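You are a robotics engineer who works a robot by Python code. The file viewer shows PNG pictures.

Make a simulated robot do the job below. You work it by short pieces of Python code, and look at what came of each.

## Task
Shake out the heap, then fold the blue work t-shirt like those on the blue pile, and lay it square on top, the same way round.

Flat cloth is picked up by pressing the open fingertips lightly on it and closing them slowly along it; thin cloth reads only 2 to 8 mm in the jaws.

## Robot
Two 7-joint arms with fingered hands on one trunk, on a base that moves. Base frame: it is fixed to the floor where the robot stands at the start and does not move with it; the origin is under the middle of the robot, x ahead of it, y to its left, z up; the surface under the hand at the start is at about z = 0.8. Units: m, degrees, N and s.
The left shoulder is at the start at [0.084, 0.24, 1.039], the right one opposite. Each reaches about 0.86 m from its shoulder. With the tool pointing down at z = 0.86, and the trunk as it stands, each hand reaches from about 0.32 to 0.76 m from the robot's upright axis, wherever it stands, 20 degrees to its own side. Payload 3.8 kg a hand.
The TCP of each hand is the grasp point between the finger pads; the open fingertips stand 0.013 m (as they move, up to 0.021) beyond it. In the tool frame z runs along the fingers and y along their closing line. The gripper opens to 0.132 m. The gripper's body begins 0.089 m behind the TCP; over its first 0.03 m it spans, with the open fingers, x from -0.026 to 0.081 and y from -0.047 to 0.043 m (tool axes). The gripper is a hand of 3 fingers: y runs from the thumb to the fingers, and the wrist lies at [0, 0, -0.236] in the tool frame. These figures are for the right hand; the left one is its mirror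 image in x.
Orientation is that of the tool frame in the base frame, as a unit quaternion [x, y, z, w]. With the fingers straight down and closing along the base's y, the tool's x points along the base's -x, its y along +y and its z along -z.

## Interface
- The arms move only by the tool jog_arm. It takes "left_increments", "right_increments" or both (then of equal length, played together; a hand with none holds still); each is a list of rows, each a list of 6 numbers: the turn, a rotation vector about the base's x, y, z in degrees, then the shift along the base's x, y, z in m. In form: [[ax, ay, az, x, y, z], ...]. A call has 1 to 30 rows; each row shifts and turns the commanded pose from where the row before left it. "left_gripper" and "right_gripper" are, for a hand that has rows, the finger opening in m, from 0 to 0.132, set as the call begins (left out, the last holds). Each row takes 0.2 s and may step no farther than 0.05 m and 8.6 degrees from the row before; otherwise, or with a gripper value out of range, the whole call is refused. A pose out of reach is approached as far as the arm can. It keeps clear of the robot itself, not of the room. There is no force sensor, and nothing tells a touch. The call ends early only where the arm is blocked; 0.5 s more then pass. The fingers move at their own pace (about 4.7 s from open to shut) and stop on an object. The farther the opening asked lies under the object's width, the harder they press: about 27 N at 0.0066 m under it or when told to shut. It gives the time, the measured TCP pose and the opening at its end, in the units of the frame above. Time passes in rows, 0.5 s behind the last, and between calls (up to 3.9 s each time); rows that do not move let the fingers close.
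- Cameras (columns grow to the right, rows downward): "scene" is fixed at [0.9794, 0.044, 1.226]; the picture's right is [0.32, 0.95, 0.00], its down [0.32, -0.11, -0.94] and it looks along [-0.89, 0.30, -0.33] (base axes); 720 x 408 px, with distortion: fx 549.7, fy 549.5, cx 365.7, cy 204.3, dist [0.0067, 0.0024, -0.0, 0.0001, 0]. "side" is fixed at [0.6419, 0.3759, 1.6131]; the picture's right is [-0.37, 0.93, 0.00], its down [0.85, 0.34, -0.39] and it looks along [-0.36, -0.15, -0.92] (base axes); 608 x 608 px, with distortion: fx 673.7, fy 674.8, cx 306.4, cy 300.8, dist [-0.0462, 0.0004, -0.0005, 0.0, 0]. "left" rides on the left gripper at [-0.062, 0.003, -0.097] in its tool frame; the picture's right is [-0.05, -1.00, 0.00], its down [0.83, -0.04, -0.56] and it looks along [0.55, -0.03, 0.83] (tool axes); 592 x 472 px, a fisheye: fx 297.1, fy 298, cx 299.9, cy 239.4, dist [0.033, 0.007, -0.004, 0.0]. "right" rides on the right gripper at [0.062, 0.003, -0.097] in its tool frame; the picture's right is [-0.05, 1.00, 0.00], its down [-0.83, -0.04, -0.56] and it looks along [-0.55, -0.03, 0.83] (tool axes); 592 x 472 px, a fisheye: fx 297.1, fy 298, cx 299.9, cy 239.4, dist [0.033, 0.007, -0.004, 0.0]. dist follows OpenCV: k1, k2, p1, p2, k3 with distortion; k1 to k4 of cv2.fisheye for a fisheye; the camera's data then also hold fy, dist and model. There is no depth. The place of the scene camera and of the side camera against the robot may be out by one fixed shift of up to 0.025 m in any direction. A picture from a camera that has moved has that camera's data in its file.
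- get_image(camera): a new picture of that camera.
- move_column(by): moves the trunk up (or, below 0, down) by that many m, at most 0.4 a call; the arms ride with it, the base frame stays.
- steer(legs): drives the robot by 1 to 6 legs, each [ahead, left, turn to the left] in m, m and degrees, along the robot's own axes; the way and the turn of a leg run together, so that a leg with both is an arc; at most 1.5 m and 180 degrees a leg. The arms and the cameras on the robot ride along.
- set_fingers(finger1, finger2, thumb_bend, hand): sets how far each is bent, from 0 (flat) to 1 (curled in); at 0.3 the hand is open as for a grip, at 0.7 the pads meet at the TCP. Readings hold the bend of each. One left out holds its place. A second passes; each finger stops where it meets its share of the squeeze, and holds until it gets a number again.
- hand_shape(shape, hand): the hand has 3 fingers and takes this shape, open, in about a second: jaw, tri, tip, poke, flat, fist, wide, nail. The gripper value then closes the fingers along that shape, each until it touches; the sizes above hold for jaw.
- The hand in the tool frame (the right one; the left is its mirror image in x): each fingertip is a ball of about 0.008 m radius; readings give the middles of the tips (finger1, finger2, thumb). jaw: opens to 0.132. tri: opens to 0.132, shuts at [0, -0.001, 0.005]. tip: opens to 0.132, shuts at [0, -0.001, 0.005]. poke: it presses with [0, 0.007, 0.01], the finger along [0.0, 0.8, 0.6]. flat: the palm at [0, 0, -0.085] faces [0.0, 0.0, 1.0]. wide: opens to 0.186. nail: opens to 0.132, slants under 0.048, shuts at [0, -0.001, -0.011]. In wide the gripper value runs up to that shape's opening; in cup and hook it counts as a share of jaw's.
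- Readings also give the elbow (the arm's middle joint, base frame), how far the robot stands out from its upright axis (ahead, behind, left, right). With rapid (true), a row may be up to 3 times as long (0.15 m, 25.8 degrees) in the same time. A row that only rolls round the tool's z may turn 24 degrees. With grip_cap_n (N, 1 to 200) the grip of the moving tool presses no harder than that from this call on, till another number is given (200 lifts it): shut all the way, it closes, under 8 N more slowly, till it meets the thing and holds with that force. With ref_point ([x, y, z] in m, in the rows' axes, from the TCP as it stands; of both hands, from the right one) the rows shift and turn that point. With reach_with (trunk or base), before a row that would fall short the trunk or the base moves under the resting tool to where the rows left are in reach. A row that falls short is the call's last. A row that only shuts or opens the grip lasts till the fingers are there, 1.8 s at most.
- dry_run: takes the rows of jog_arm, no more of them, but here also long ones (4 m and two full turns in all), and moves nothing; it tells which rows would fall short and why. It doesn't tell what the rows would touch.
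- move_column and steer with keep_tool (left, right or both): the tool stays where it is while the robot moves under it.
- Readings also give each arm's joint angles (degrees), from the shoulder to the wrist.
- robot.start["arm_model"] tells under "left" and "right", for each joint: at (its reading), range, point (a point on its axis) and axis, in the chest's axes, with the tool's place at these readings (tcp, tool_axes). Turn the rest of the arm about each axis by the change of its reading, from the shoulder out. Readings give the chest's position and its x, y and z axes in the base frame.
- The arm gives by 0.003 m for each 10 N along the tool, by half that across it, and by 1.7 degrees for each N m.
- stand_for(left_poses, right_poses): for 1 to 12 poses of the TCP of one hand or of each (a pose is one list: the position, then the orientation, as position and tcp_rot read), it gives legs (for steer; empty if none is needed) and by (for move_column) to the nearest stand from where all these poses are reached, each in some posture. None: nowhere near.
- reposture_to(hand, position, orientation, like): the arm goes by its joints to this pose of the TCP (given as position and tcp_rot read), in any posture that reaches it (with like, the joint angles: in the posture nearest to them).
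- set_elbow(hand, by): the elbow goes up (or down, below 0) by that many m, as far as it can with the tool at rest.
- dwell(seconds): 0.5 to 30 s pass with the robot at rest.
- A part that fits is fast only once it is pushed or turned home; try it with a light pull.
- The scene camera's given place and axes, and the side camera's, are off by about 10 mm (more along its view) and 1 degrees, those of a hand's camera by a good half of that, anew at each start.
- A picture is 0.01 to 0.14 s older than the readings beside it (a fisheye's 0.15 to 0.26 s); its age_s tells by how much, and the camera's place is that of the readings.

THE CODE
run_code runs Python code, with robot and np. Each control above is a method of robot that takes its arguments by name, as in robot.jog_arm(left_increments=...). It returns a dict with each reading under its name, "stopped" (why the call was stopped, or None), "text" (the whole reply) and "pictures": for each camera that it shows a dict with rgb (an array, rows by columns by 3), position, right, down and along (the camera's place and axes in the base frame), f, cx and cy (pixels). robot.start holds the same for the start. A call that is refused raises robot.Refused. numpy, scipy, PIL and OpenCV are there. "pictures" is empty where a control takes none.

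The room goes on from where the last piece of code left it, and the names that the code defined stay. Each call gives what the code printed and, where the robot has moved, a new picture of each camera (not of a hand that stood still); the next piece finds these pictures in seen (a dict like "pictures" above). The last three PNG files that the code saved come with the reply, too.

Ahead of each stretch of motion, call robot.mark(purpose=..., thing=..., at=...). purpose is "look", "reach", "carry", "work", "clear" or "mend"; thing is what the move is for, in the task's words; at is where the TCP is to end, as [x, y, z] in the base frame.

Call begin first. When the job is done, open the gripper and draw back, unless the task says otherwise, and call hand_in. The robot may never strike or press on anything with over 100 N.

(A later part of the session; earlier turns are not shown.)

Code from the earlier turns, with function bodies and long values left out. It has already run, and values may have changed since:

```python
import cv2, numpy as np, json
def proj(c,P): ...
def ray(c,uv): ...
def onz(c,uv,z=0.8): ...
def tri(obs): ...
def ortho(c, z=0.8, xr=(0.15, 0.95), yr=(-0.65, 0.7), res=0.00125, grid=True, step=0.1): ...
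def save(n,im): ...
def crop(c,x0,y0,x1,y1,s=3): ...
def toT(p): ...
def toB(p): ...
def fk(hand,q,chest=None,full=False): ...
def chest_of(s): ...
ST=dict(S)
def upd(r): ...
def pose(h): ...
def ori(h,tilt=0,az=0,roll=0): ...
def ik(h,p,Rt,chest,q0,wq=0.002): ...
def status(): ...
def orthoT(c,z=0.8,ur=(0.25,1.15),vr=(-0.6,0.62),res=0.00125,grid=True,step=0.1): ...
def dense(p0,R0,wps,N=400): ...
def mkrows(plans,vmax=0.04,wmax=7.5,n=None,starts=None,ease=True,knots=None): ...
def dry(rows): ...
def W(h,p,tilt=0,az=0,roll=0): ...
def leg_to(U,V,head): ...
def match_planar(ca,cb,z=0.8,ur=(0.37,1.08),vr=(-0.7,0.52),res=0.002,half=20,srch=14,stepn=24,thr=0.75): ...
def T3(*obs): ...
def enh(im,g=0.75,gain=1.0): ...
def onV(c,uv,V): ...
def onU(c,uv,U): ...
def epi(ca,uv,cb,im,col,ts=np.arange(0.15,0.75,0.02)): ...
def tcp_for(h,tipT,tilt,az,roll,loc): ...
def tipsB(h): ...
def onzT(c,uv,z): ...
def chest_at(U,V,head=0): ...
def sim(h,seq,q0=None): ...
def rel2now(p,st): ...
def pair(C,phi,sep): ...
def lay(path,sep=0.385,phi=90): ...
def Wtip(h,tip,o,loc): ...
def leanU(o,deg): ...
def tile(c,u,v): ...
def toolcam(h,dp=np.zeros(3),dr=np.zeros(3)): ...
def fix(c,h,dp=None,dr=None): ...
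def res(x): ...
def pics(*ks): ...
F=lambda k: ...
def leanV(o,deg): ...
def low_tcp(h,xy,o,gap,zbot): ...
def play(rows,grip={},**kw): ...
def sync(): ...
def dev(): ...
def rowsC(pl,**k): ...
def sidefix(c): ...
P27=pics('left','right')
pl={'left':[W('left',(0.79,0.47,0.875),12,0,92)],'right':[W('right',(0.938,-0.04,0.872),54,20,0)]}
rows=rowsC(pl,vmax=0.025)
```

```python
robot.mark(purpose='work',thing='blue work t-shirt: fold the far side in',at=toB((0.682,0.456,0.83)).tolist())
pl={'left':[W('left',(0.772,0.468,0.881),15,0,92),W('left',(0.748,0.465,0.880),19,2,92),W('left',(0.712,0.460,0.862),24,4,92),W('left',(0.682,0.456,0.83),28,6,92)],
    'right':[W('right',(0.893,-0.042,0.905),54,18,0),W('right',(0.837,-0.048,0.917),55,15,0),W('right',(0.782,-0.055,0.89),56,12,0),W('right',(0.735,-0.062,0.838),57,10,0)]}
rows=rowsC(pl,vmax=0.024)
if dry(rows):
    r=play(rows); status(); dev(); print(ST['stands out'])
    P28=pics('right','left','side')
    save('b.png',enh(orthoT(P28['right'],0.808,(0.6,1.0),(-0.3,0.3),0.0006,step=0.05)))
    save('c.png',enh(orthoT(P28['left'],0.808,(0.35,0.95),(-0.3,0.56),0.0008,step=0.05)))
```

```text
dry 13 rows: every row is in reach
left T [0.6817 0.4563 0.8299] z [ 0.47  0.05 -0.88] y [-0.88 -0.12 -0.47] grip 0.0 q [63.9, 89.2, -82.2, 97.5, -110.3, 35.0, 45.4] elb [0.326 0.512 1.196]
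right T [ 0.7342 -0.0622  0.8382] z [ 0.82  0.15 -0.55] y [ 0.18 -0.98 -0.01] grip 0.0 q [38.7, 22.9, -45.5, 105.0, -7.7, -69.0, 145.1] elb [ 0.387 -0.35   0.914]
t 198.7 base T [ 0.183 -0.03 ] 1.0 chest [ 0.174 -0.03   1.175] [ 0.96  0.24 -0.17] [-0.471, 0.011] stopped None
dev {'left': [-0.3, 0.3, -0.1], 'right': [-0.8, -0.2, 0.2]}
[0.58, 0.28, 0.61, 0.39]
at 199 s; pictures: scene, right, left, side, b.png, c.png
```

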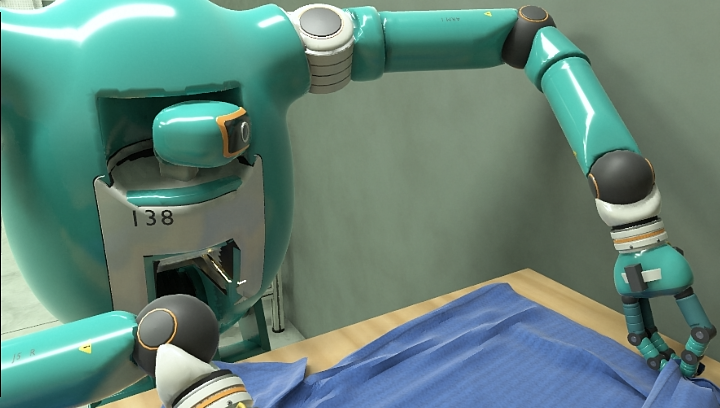

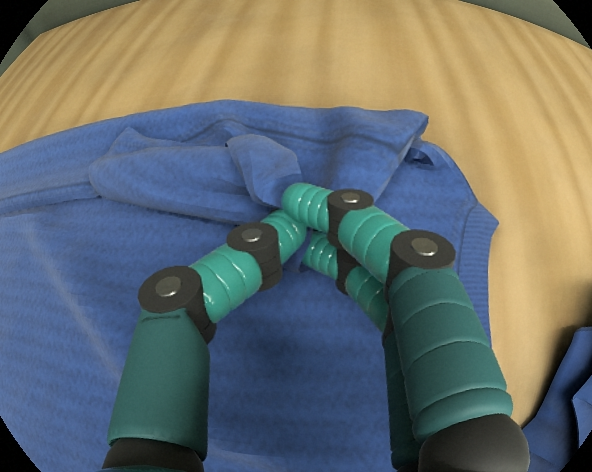

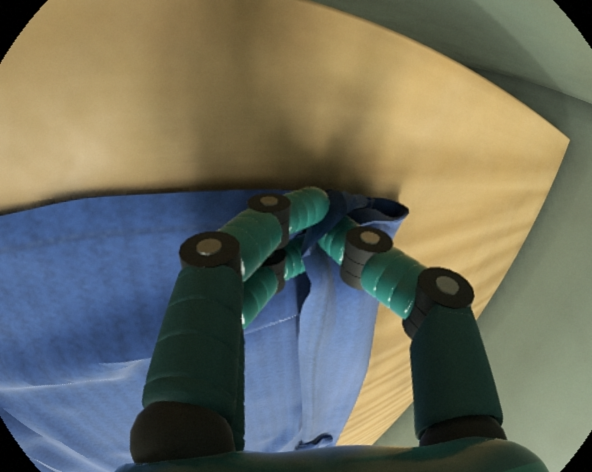

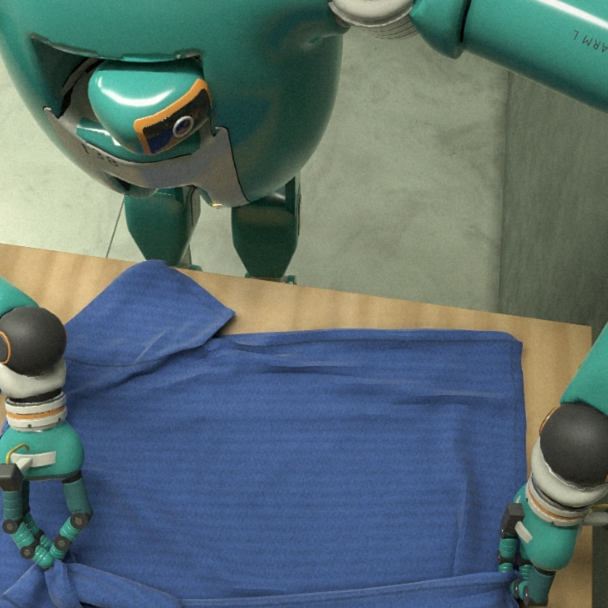

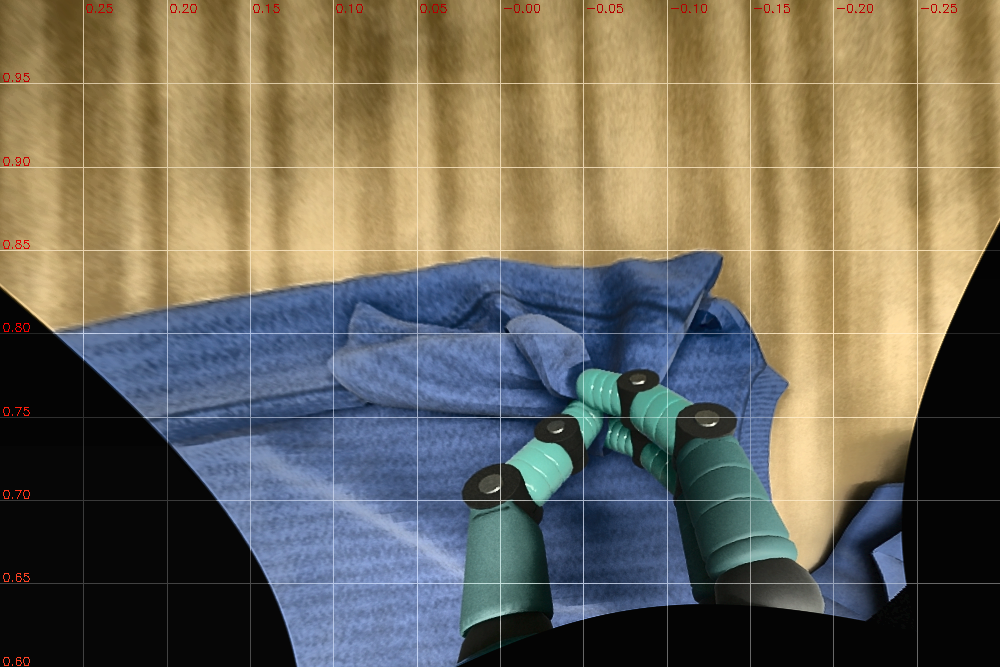

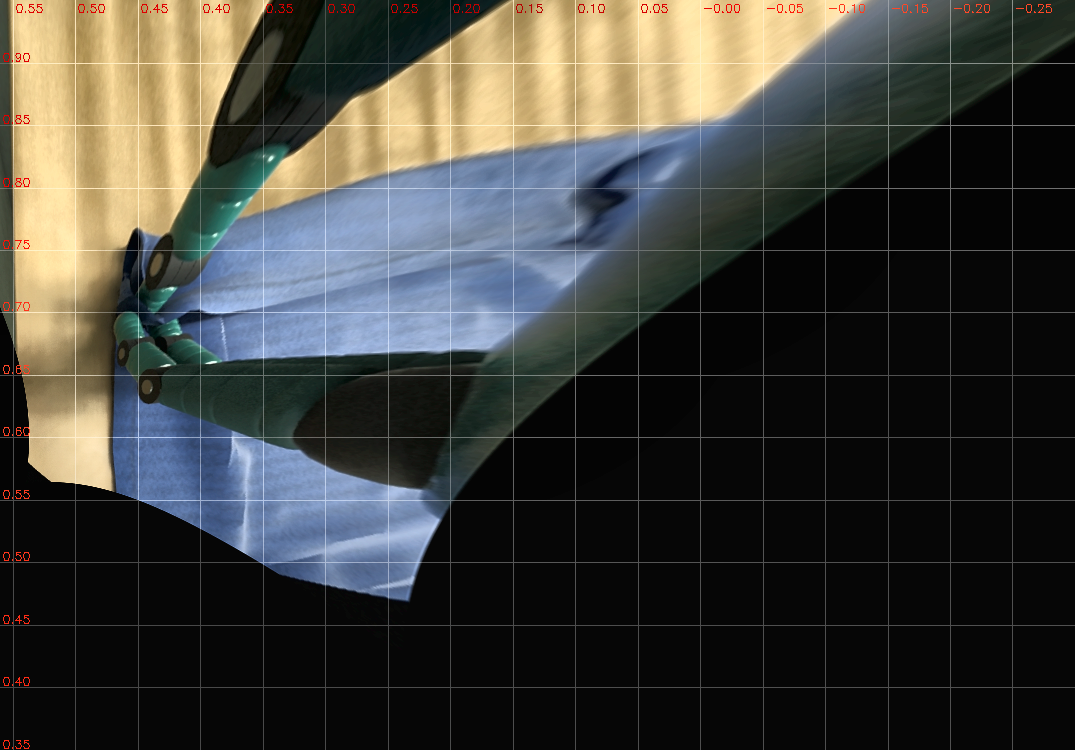

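```python
pl={'left':[W('left',(0.674,0.456,0.826),28,6,92)],'right':[W('right',(0.718,-0.064,0.826),56,10,0)]}
r=play(rowsC(pl,vmax=0.008)); dev()
robot.mark(purpose='clear',thing='blue work t-shirt: far side',at=toB((0.62,0.43,0.92)).tolist())
r=play({'left':np.zeros((5,6)),'right':np.zeros((5,6))},grip={'left':0.03,'right':0.035}); dev()
pl={'left':[W('left',(0.660,0.454,0.86),26,6,92),W('left',(0.63,0.40,0.96),10,0,90)],'right':[W('right',(0.69,-0.068,0.858),54,10,0),W('right',(0.64,-0.07,0.97),30,5,20)]}
rows=rowsC(pl,vmax=0.03)
if dry(rows):
    r=play(rows); status(); print(ST['stands out'])
```

```text
dev {'left': [0.6, -0.4, 0.0], 'right': [0.2, -0.1, 0.6]}
dev {'left': [-0.2, 0.2, 0.0], 'right': [-0.0, -0.1, 0.7]}
dry 8 rows: every row is in reach
left T [0.6296 0.4004 0.9602] z [ 0.17 -0.   -0.98] y [-0.98 -0.   -0.17] grip 0.0305 q [79.4, 95.1, -74.9, 105.5, -85.1, 69.4, 28.7] elb [0.315 0.509 1.248]
right T [ 0.6395 -0.0703  0.9705] z [ 0.5   0.05 -0.87] y [ 0.38 -0.91  0.17] grip 0.0356 q [63.9, 27.8, -41.4, 120.9, 38.2, -114.7, 138.5] elb [ 0.493 -0.339  1.025]
t 204.6 base T [ 0.183 -0.03 ] 1.0 chest [ 0.173 -0.03   1.175] [ 0.96  0.24 -0.17] [-0.471, 0.011] stopped None
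[0.52, 0.28, 0.61, 0.38]
at 205 s; pictures: scene, right, left, side
```

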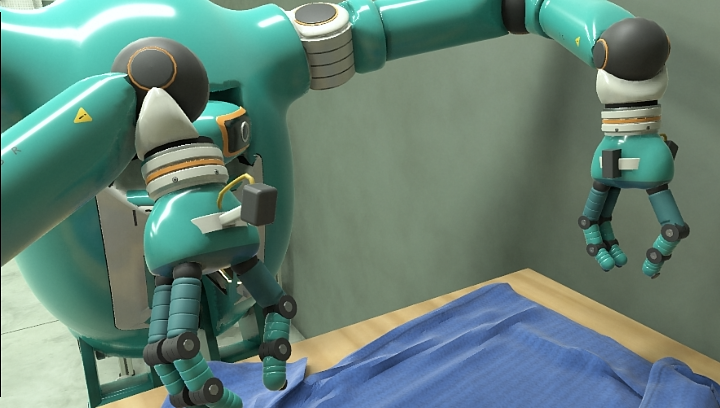

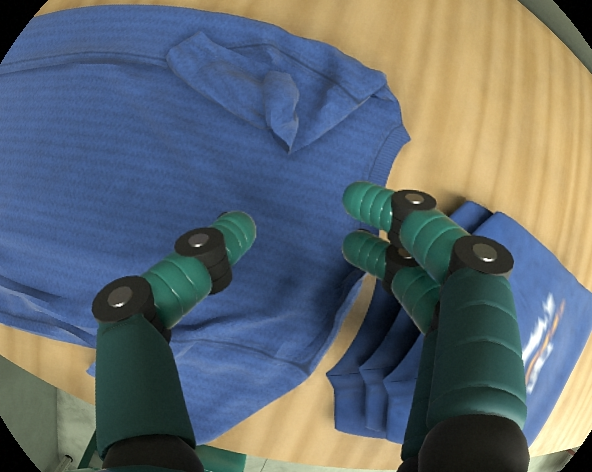

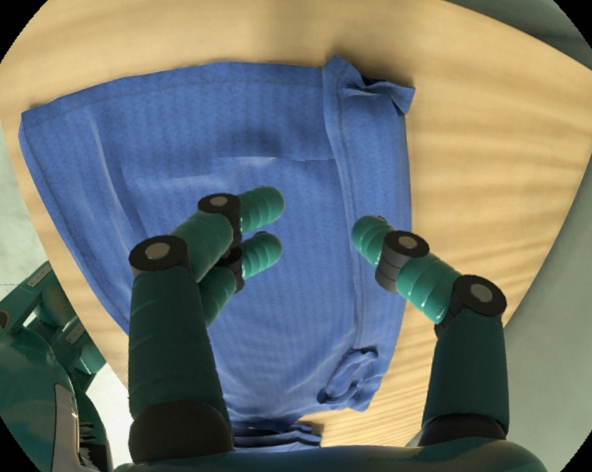

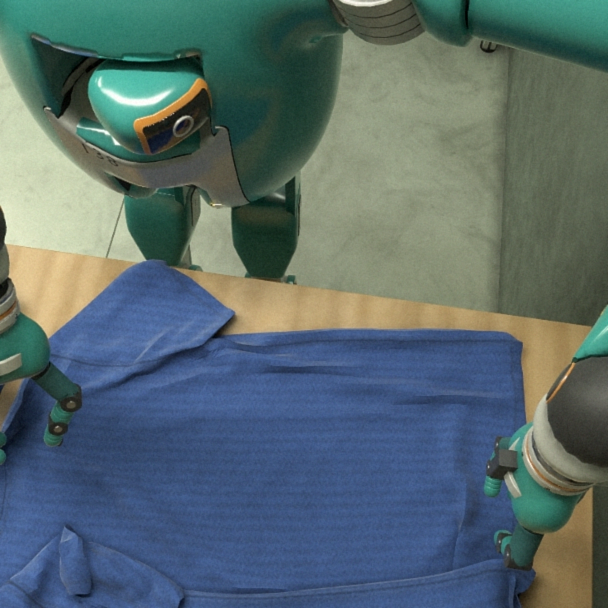

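```python
P29=pics('right','left','side')
save('a.png',enh(orthoT(sidefix(P29['side']),0.803,(0.3,0.9),(-0.3,0.56),0.0007,step=0.05)))
save('b.png',enh(orthoT(P29['right'],0.806,(0.3,0.9),(-0.6,0.3),0.0007,step=0.05)))
save('c.png',enh(orthoT(P29['left'],0.804,(0.3,0.9),(-0.3,0.56),0.0007,step=0.05)))
```

```text
at 205 s; pictures: a.png, b.png, c.png
```

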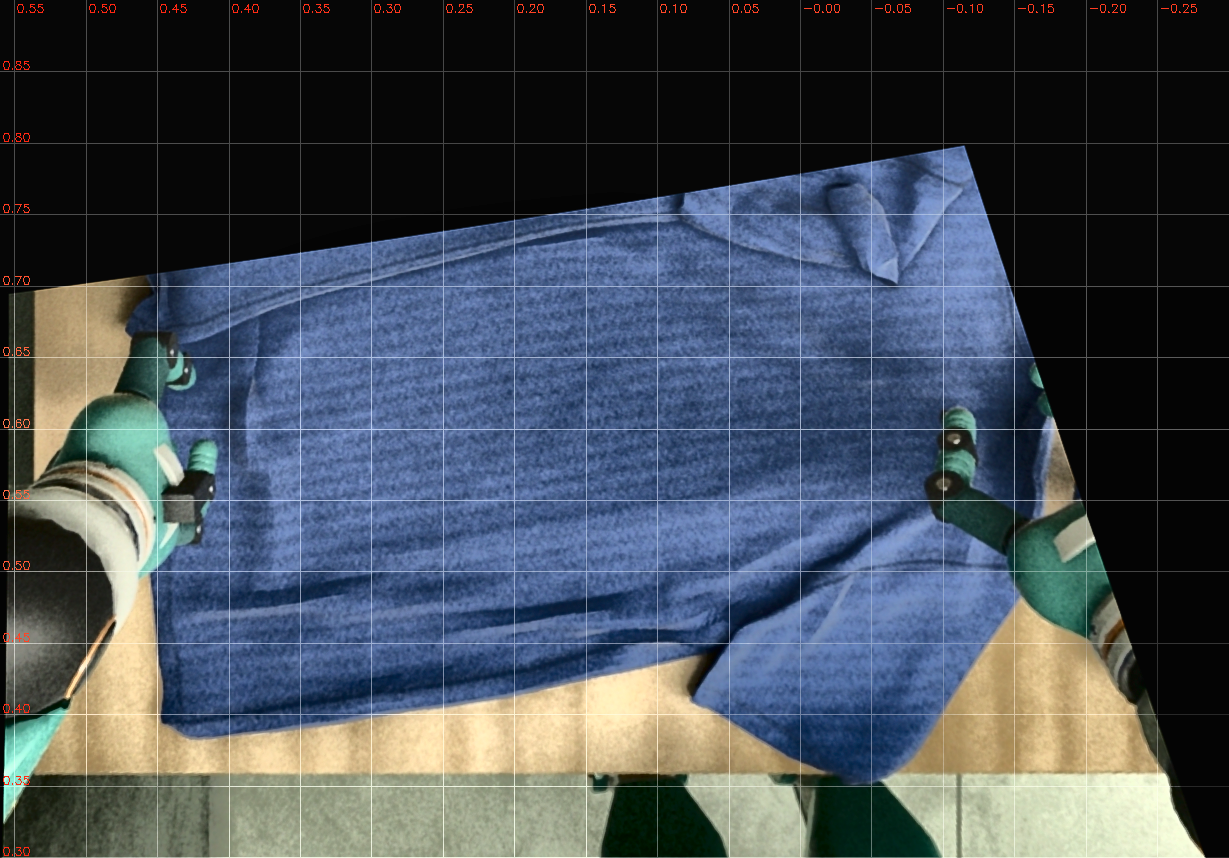

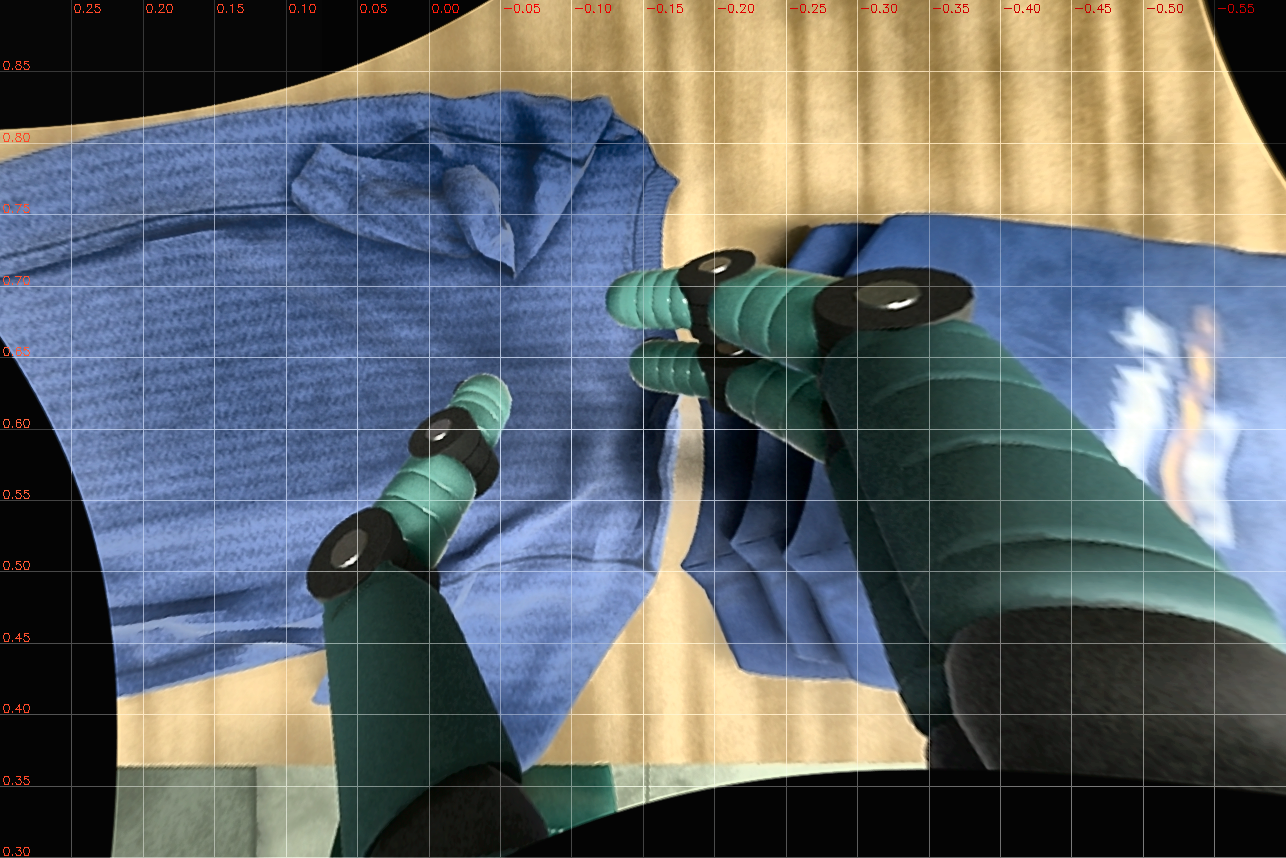

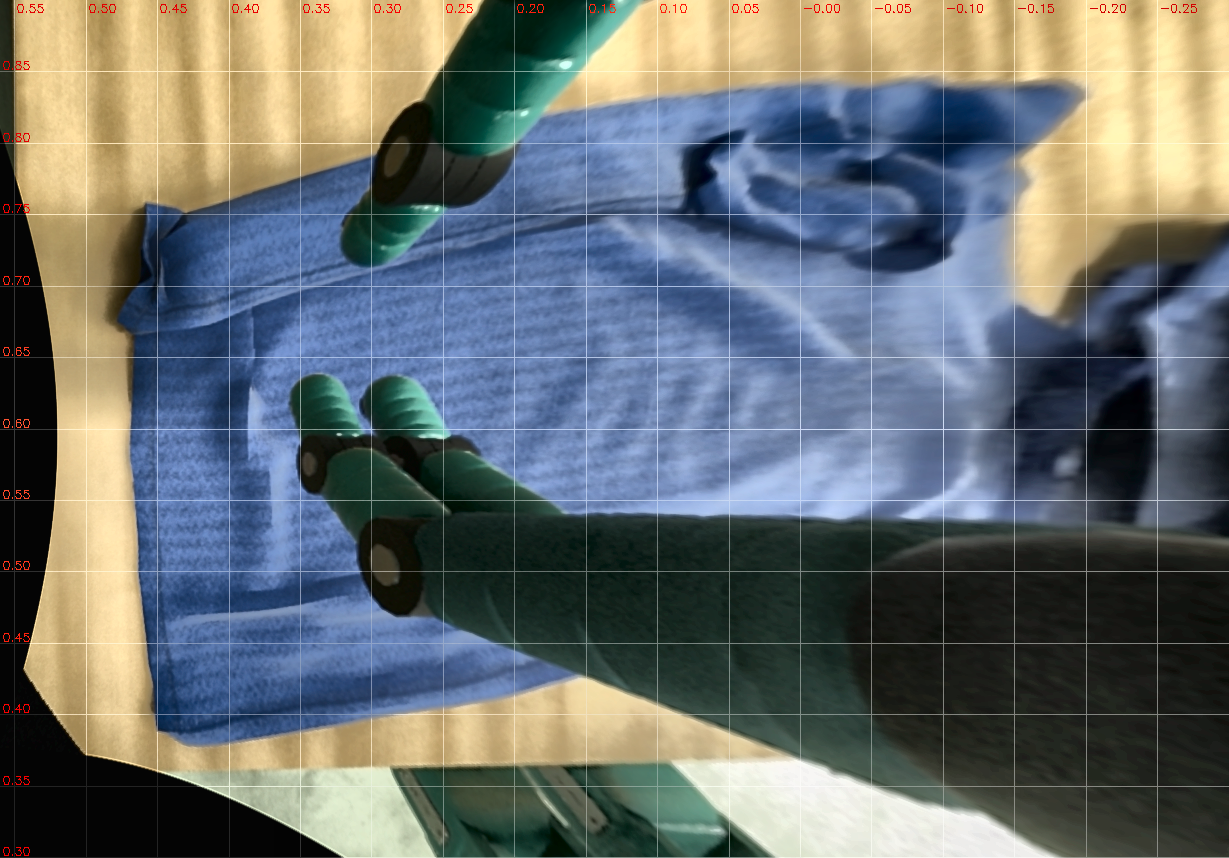

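```python
def worst_elbow(st,p,o):
    cp,cR=chest_at(*st); sh=toT(cp+cR@np.array([0.0375,0.24,0.0095])); w=np.array(p)-0.236*toT(o.apply([0,0,1]))
    d=np.linalg.norm(w-sh); a=(0.324**2-0.299**2+d*d)/(2*d); r=np.sqrt(max(0,0.324**2-a*a)); e=(w-sh)/d
    return round(d,3),round((sh+a*e)[1]+r*np.sqrt(1-e[1]**2),3)
for st in[(0.07,-0.08,10),(0.08,-0.06,0),(0.09,-0.05,15),(0.06,-0.03,10)]:
    print(st,[worst_elbow(st,p,ori('left',t,0,90)) for p,t in[((0.41,0.425,0.82),0),((0.48,0.43,0.89),10),((0.56,0.44,0.83),28)]])
st=(0.08,-0.06,8)
sim('left',[(st,(0.42,0.42,0.90),(0,0,90)),(st,(0.41,0.425,0.82),(0,0,90)),(st,(0.48,0.43,0.89),(10,0,90)),(st,(0.56,0.44,0.83),(28,0,90))])
sim('right',[(st,(0.40,-0.03,0.90),(0,0,70)),(st,(0.39,-0.03,0.815),(0,0,70)),(st,(0.56,-0.02,0.97),(20,10,80)),(st,(0.74,-0.01,0.83),(35,10,95))])
```

```text
(0.07, -0.08, 10) [(np.float64(0.455), np.float64(0.476)), (np.float64(0.468), np.float64(0.474)), (np.float64(0.499), np.float64(0.464))]
(0.08, -0.06, 0) [(np.float64(0.405), np.float64(0.502)), (np.float64(0.416), np.float64(0.501)), (np.float64(0.449), np.float64(0.496))]
(0.09, -0.05, 15) [(np.float64(0.44), np.float64(0.503)), (np.float64(0.454), np.float64(0.5)), (np.float64(0.485), np.float64(0.491))]
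(0.06, -0.03, 10) [(np.float64(0.437), np.float64(0.521)), (np.float64(0.45), np.float64(0.517)), (np.float64(0.481), np.float64(0.507))]
left (0.08, -0.06, 8) [0.42 0.42 0.9 ] (0, 0, 90) [ 75.  94. -79. 107. -84.  70.  21.] err 0.0 elb [0.15 0.49 1.23]
left (0.08, -0.06, 8) [0.41 0.42 0.82] (0, 0, 90) [ 67.  90. -83. 104. -90.  60.  22.] err 0.0 elb [0.16 0.49 1.2 ]
left (0.08, -0.06, 8) [0.48 0.43 0.89] (10, 0, 90) [ 73.  91. -78. 101. -88.  61.  20.] err 0.0 elb [0.16 0.49 1.22]
left (0.08, -0.06, 8) [0.56 0.44 0.83] (28, 0, 90) [  64.   82.  -78.   92. -102.   36.   25.] err 0.0 elb [0.19 0.49 1.17]
right (0.08, -0.06, 8) [ 0.4  -0.03  0.9 ] (0, 0, 70) [  66.   24.  -52.  119.   67. -115.  121.] err 0.0 elb [ 0.43 -0.3   1.02]
right (0.08, -0.06, 8) [ 0.39 -0.03  0.82] (0, 0, 70) [  59.   25.  -61.  115.   57. -106.  118.] err 0.0 elb [ 0.4  -0.32  0.99]
right (0.08, -0.06, 8) [ 0.56 -0.02  0.97] (20, 10, 80) [  80.   33.  -53.  106.   59. -103.   87.] err 0.0 elb [ 0.46 -0.32  1.11]
right (0.08, -0.06, 8) [ 0.74 -0.01  0.83] (35, 10, 95) [ 77.  25. -68.  67.  40. -64.  58.] err 0.0 elb [ 0.45 -0.28  1.07]
at 205 s; pictures: none, as the robot has not moved
```

```python
robot.mark(purpose='reach',thing='near hem corner and near sleeve of the blue work t-shirt',at=toB((0.41,0.425,0.82)).tolist())
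r=upd(robot.steer(legs=[leg_to(0.08,-0.06,8)])); sync(); status()
oA=ori('left',0,0,96); oB=ori('right',0,0,70)
pl={'left':[(toB((0.412,0.42,0.865)),oA)],'right':[(toB((0.392,-0.03,0.865)),oB)]}
rows=rowsC(pl,vmax=0.03)
if dry(rows):
    r=play(rows,grip={'left':0.04,'right':0.04}); status(); dev(); print(ST['stands out'])
```

```text
left T [0.4701 0.4221 0.9599] z [ 0.17  0.02 -0.98] y [-0.98 -0.12 -0.17] grip 0.0305 q [79.5, 95.1, -74.8, 105.5, -85.1, 69.5, 28.7] elb [0.144 0.491 1.248]
right T [ 0.5374 -0.0434  0.9704] z [ 0.49  0.11 -0.87] y [ 0.49 -0.86  0.16] grip 0.0356 q [63.9, 27.8, -41.4, 120.9, 38.1, -114.7, 138.5] elb [ 0.425 -0.328  1.025]
t 206.4 base T [ 0.076 -0.059] 8.0 chest [ 0.07  -0.061  1.175] [ 0.92  0.35 -0.17] [-0.471, 0.011] stopped None
dry 9 rows: every row is in reach
left T [0.411  0.4198 0.8656] z [ 0.  0. -1.] y [-0.99 -0.1  -0.  ] grip 0.0402 q [71.2, 92.9, -80.4, 106.9, -87.1, 65.5, 28.1] elb [0.147 0.494 1.223]
right T [ 0.3914 -0.03    0.8657] z [ 0. -0. -1.] y [ 0.94 -0.34  0.01] grip 0.0397 q [73.7, 30.8, -67.1, 118.4, 71.0, -98.8, 126.1] elb [ 0.445 -0.32   1.068]
t 208.6 base T [ 0.076 -0.059] 8.0 chest [ 0.069 -0.061  1.175] [ 0.92  0.35 -0.18] [-0.471, 0.011] stopped None
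dev {'left': [-1.0, -0.2, 0.6], 'right': [-0.6, -0.0, 0.7]}
[0.47, 0.28, 0.61, 0.37]
at 209 s; pictures: scene, right, left, side
```

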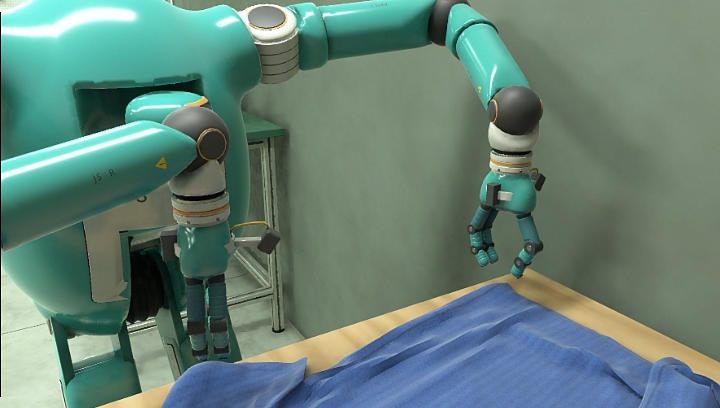

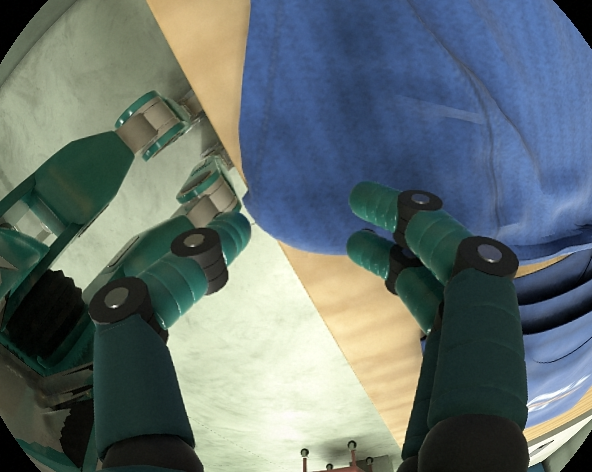

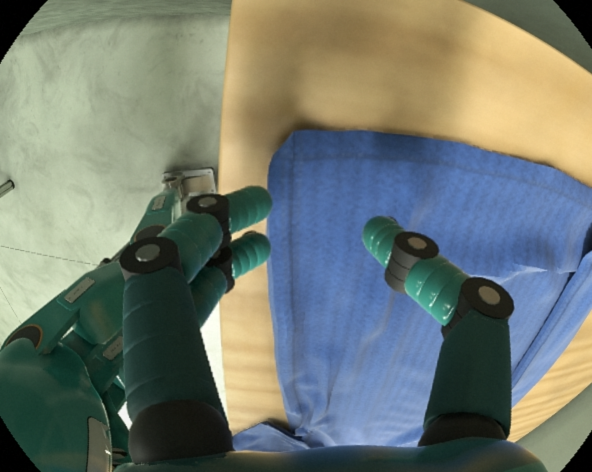

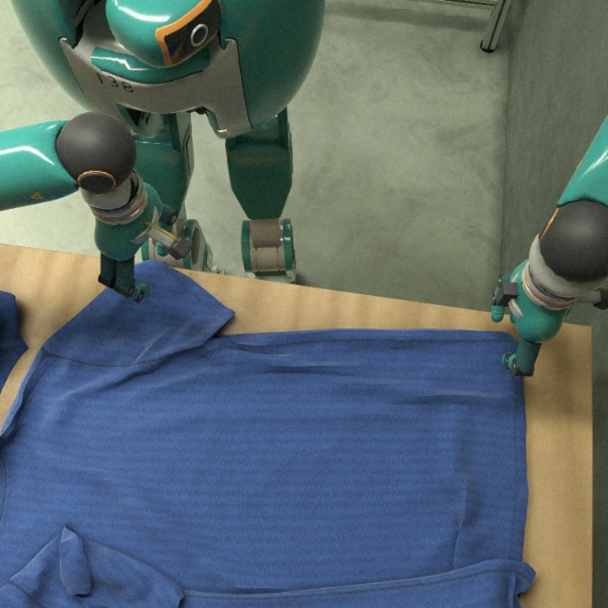

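```python
P30=pics('right','left','side','scene')
save('a.png',enh(crop(P30['scene'],140,320,340,408,5)))
save('b.png',enh(crop(P30['right'],200,0,592,300,2.5)))
print(onzT(P30['left'],[(292,131),(269,165),(268,230),(272,300),(380,131)],0.803))
for z in(0.8,0.815,0.83): print(z,onzT(P30['right'],[(250,0),(240,130),(246,200),(280,240),(340,253),(500,255)],z).round(3).tolist(),onzT(sidefix(P29['side']),[(235,314),(160,261),(140,262)],z).round(3).tolist())
sc=P30['scene']; print(proj(sc,tipsB('left')),proj(sc,tipsB('right')))
T3((sidefix(P29['side']),(235,314)),(sc,(306+3,357-10)))
T3((sidefix(P29['side']),(150,262)),(sc,(205+3,362-10)))
```

```text
[[0.3949 0.4478 0.803 ]
 [0.3845 0.4256 0.803 ]
 [0.3887 0.3808 0.803 ]
 [0.3979 0.3172 0.803 ]
 [0.4449 0.457  0.803 ]]
0.8 [[0.406, 0.07, 0.8], [0.371, 0.008, 0.8], [0.354, -0.033, 0.8], [0.361, -0.069, 0.8], [0.395, -0.095, 0.8], [0.519, -0.152, 0.8]] [[0.411, 0.077, 0.8], [0.351, -0.038, 0.8], [0.357, -0.065, 0.8]]
0.815 [[0.407, 0.067, 0.815], [0.375, 0.01, 0.815], [0.36, -0.027, 0.815], [0.366, -0.06, 0.815], [0.397, -0.084, 0.815], [0.51, -0.136, 0.815]] [[0.417, 0.08, 0.815], [0.358, -0.033, 0.815], [0.364, -0.059, 0.815]]
0.83 [[0.408, 0.063, 0.83], [0.379, 0.012, 0.83], [0.365, -0.021, 0.83], [0.371, -0.051, 0.83], [0.399, -0.072, 0.83], [0.5, -0.119, 0.83]] [[0.423, 0.082, 0.83], [0.365, -0.029, 0.83], [0.37, -0.054, 0.83]]
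[[493.7764 248.0756]
 [484.0895 252.0728]
 [518.3009 262.3655]] [[226.3625 347.7231]
 [204.0817 349.1612]
 [218.1099 321.0572]]
[0.4173 0.079  0.819 ] [0.0015 0.0015]
[ 0.3695 -0.0393  0.8287] [0.0026 0.0026]
at 209 s; pictures: a.png, b.png
```

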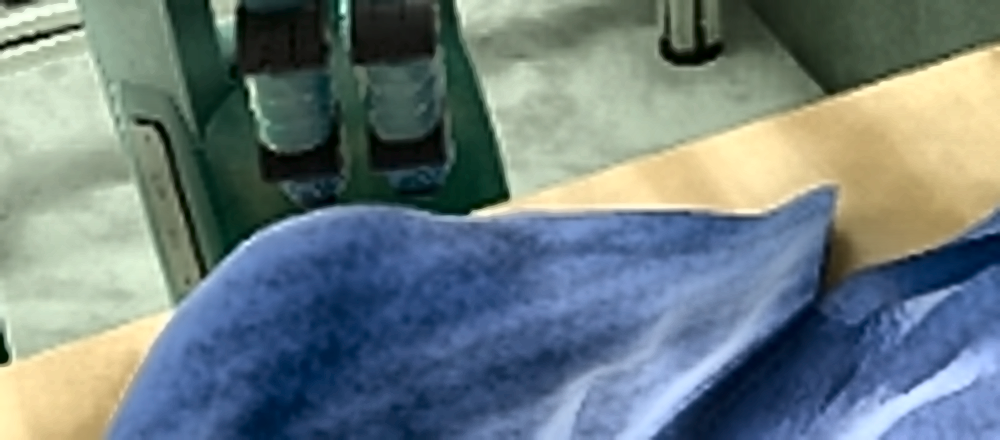

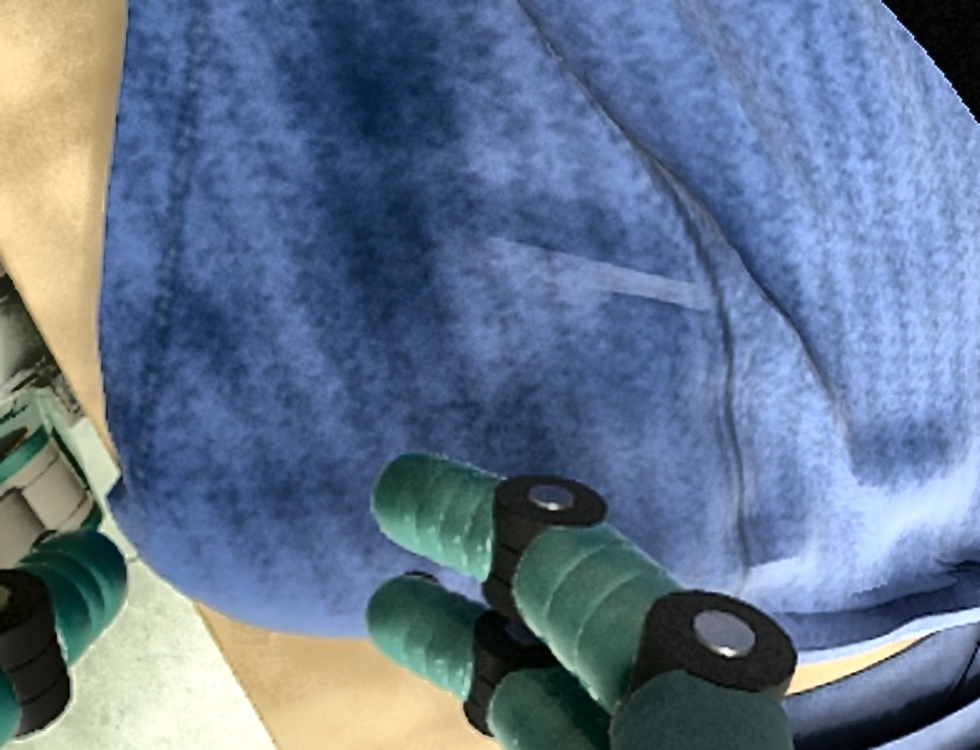

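```python
pA,dA=low_tcp('left',(0.418,0.418),oA,0.04,0.801);pB,dB=low_tcp('right',(0.381,-0.035),oB,0.04,0.801);print(pA,dA,pB,dB)
pl={'left':[(toB(pA+[0,0,0.015]),oA),(toB(pA),oA)],'right':[(toB(pB+[0,0,0.02]),oB),(toB(pB),oB)]}
rows=rowsC(pl,vmax=0.012)
if dry(rows):
    r=play(rows); status(); dev(); print(tipsB('left')[:,2],tipsB('right')[:,2])
```

```text
[0.418 0.418 0.814] [0.    0.    0.001] [ 0.381 -0.035  0.814] [0.    0.    0.001]
dry 7 rows: every row is in reach
left T [0.418  0.4179 0.8179] z [ 0.  0. -1.] y [-0.99 -0.1  -0.  ] grip 0.041 q [67.3, 87.4, -81.8, 102.6, -90.8, 61.3, 29.1] elb [0.167 0.492 1.197]
right T [ 0.3799 -0.0355  0.8143] z [ 0. -0. -1.] y [ 0.94 -0.34  0.  ] grip 0.0397 q [68.6, 30.3, -72.0, 117.4, 63.7, -95.0, 125.4] elb [ 0.432 -0.329  1.039]
t 210.5 base T [ 0.076 -0.059] 8.0 chest [ 0.069 -0.062  1.175] [ 0.92  0.35 -0.17] [-0.471, 0.011] stopped None
dev {'left': [0.0, -0.1, 3.9], 'right': [-1.1, -0.5, 0.3]}
[0.8133 0.8133 0.8135] [0.8085 0.8094 0.8108]
at 210 s; pictures: scene, right, left, side
```

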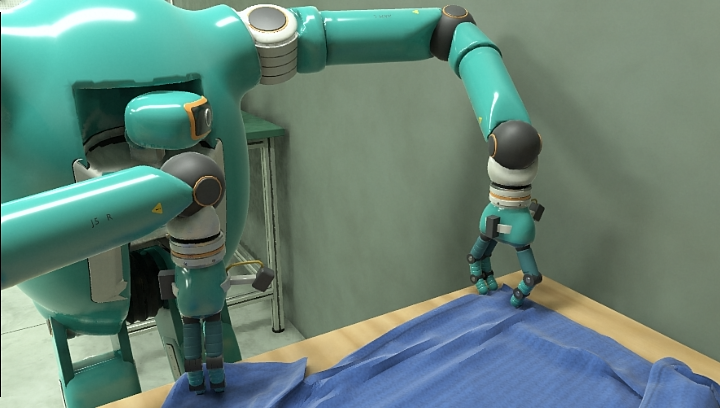

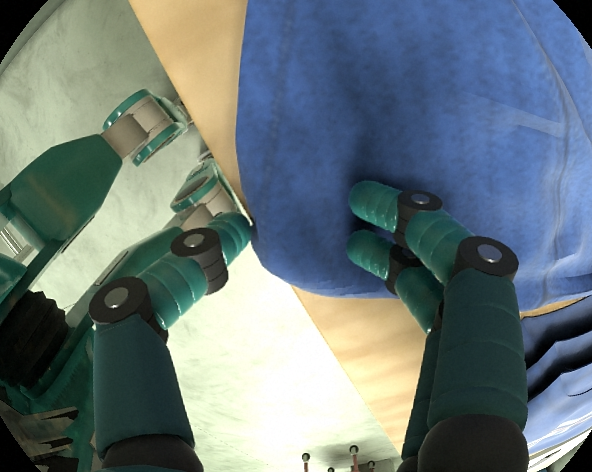

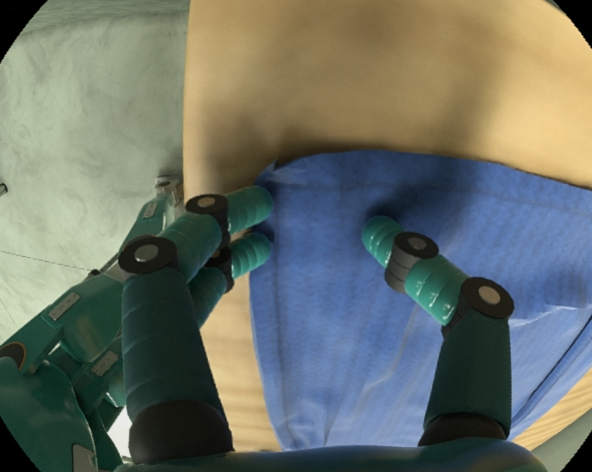

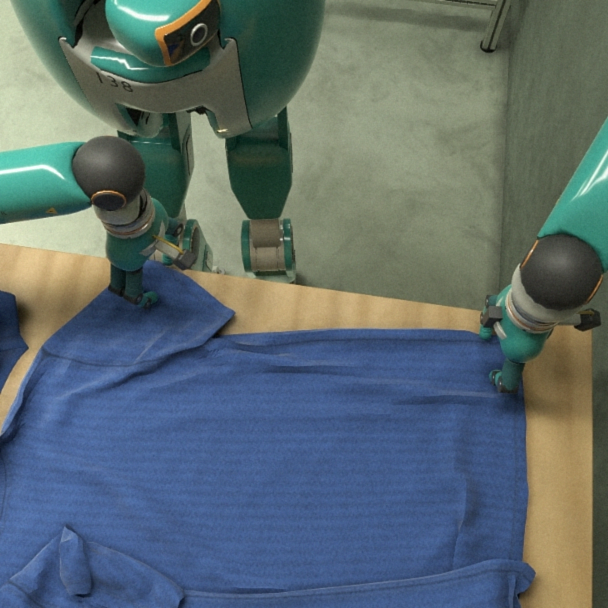

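```python
rl=np.zeros((13,6)); rr_=np.zeros((13,6)); rr_[0,5]=-0.0015
r=play({'left':rl,'right':rr_},grip={'left':0,'right':0}); status(); dev(); print(ST['left_fingertips'],ST['right_fingertips'])
```

```text
left T [0.4186 0.4179 0.8179] z [ 0.01  0.01 -1.  ] y [-0.99 -0.1  -0.01] grip 0.0016 q [67.2, 87.7, -81.7, 102.9, -91.1, 60.8, 29.3] elb [0.166 0.492 1.198]
right T [ 0.3803 -0.0352  0.814 ] z [ 0.  0. -1.] y [ 0.94 -0.34  0.  ] grip 0.0 q [68.5, 30.4, -71.9, 117.4, 63.8, -94.8, 125.1] elb [ 0.432 -0.329  1.038]
t 213.6 base T [ 0.076 -0.059] 8.0 chest [ 0.069 -0.062  1.175] [ 0.92  0.35 -0.17] [-0.471, 0.011] stopped None
dev {'left': [0.6, -0.1, 3.9], 'right': [-0.7, -0.2, 1.5]}
[[-0.0124, 0.005, 0.0042], [0.0114, 0.003, 0.0056], [0.0, -0.0142, 0.0046]] [[0.0116, 0.0069, 0.0046], [-0.0124, 0.0062, 0.005], [0.0002, -0.0073, 0.0038]]
at 214 s; pictures: scene, right, left, side
```

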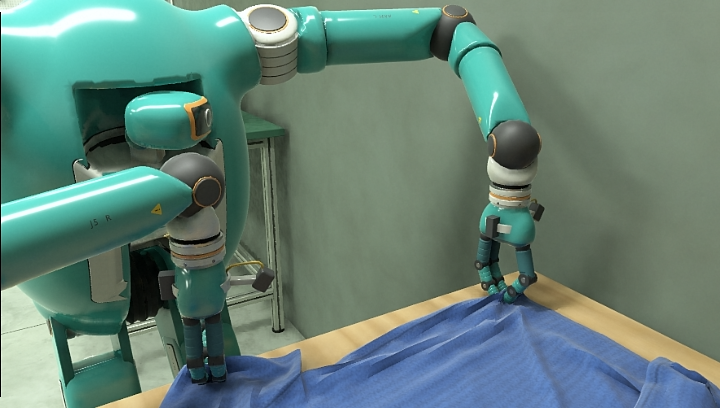

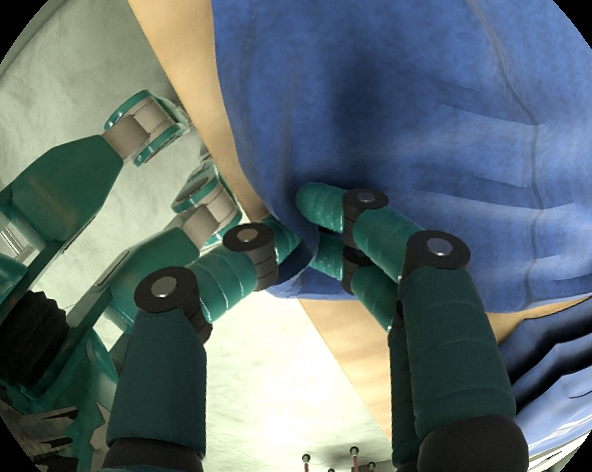

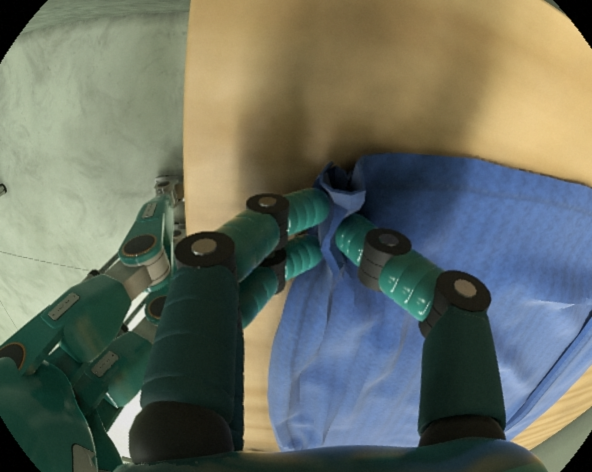

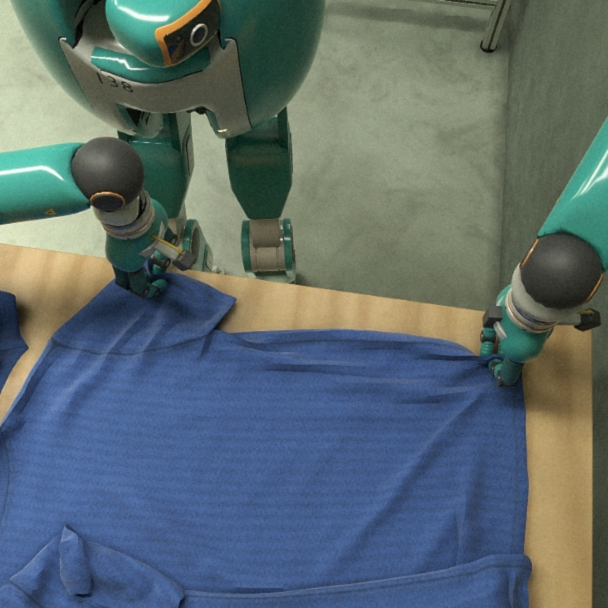

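```python
wl=[];wr=[]
for th in(35,70,105,140,172):
    s=th/172;t=np.radians(th)
    wl.append(W('left',(0.48-0.062*np.cos(t),0.418+0.007*s,0.818+0.055*np.sin(t)+0.008*s),-14*s,0,96))
    wr.append(W('right',(0.556-0.176*np.cos(t),-0.035+0.038*s,0.812+0.16*np.sin(t)+0.002*s),min(24,8+25*s),10*s,70+20*s))
    print(np.linalg.norm(wl[-1][0]-wr[-1][0]).round(3),toT(wl[-1][0]),toT(wr[-1][0]))
rows=rowsC({'left':wl,'right':wr},vmax=0.03)
if dry(rows):
    robot.mark(purpose='work',thing='blue work t-shirt: fold the near side in',at=wr[-1][0].tolist())
    r=play(rows); status(); dev(); print(ST['stands out'])
    P31=pics('right','left','side')
    save('a.png',enh(orthoT(sidefix(P31['side']),0.806,(0.3,0.9),(-0.3,0.56),0.0007,step=0.05)))
```

```text
0.45 [0.4292 0.4194 0.8512] [ 0.4118 -0.0273  0.9042]
0.451 [0.4588 0.4208 0.8729] [ 0.4958 -0.0195  0.9632]
0.456 [0.496  0.4223 0.876 ] [ 0.6016 -0.0118  0.9678]
0.461 [0.5275 0.4237 0.8599] [ 0.6908 -0.0041  0.9165]
0.462 [0.5414 0.425  0.8337] [0.7303 0.003  0.8363]
dry 19 rows: every row is in reach
left T [0.5408 0.4249 0.8344] z [-0.24  0.   -0.97] y [-0.97 -0.11  0.24] grip 0.0016 q [78.8, 56.4, -80.7, 50.4, -82.6, 87.2, 7.5] elb [0.312 0.402 1.146]
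right T [0.7297 0.0032 0.8369] z [ 0.4   0.07 -0.91] y [0.9  0.16 0.41] grip 0.0 q [84.5, 21.0, -73.1, 54.7, 59.6, -65.5, 54.3] elb [ 0.456 -0.247  1.106]
t 218.3 base T [ 0.076 -0.059] 8.0 chest [ 0.069 -0.062  1.175] [ 0.92  0.35 -0.17] [-0.471, 0.011] stopped None
dev {'left': [-0.5, -0.1, 0.7], 'right': [-0.6, 0.2, 0.6]}
[0.69, 0.28, 0.49, 0.32]
at 218 s; pictures: scene, right, left, side, a.png
```

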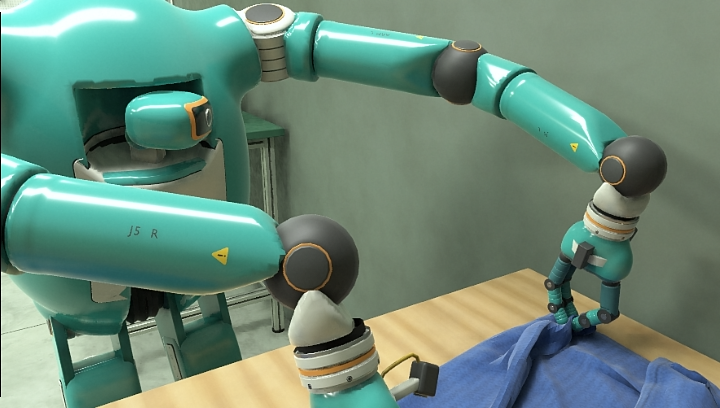

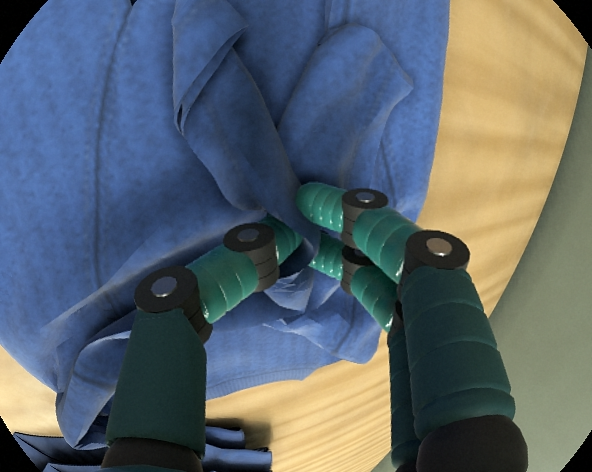

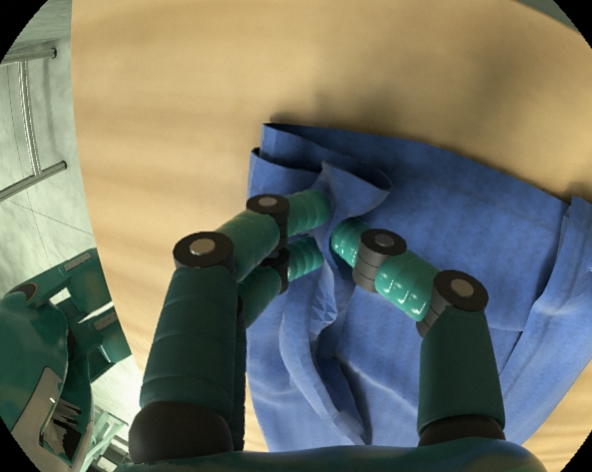

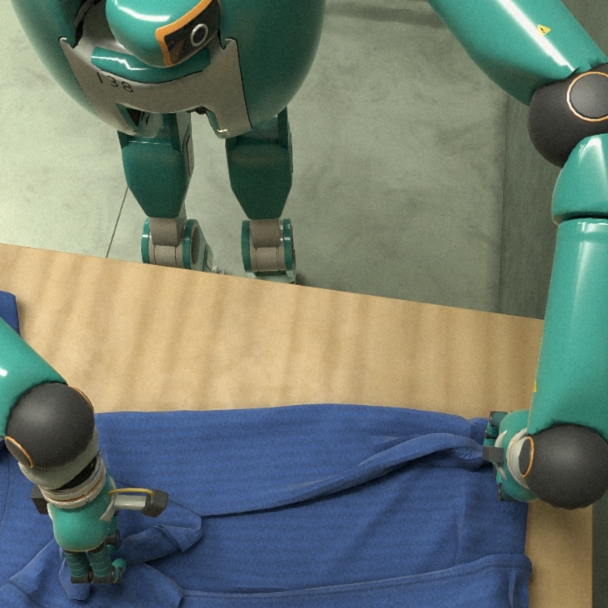

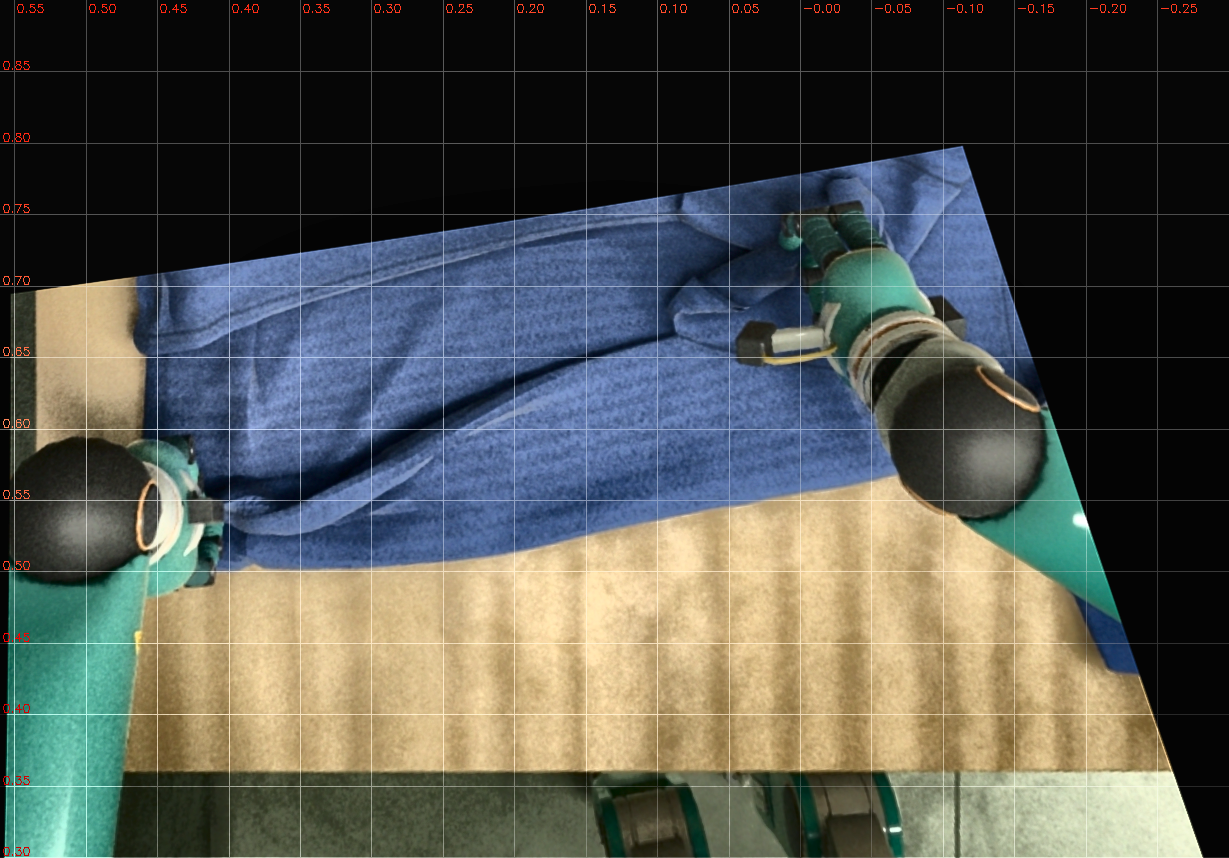

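```python
status()
```

```text
left T [0.5408 0.4249 0.8344] z [-0.24  0.   -0.97] y [-0.97 -0.11  0.24] grip 0.0016 q [78.8, 56.4, -80.7, 50.4, -82.6, 87.2, 7.5] elb [0.312 0.402 1.146]
right T [0.7297 0.0032 0.8369] z [ 0.4   0.07 -0.91] y [0.9  0.16 0.41] grip 0.0 q [84.5, 21.0, -73.1, 54.7, 59.6, -65.5, 54.3] elb [ 0.456 -0.247  1.106]
t 218.3 base T [ 0.076 -0.059] 8.0 chest [ 0.069 -0.062  1.175] [ 0.92  0.35 -0.17] [-0.471, 0.011] stopped None
at 218 s; pictures: none, as the robot has not moved
```

```python
P=pics('side','scene','left','right')
save('a.png',orthoT(sidefix(P['side']),0.805,(0.3,1.0),(-0.35,0.6),0.001))
save('b.png',crop(P['scene'],0,60,720,408,2))
save('c.png',np.hstack([P['left']['rgb'],P['right']['rgb']]))
```

```text
at 218 s; pictures: a.png, b.png, c.png
```

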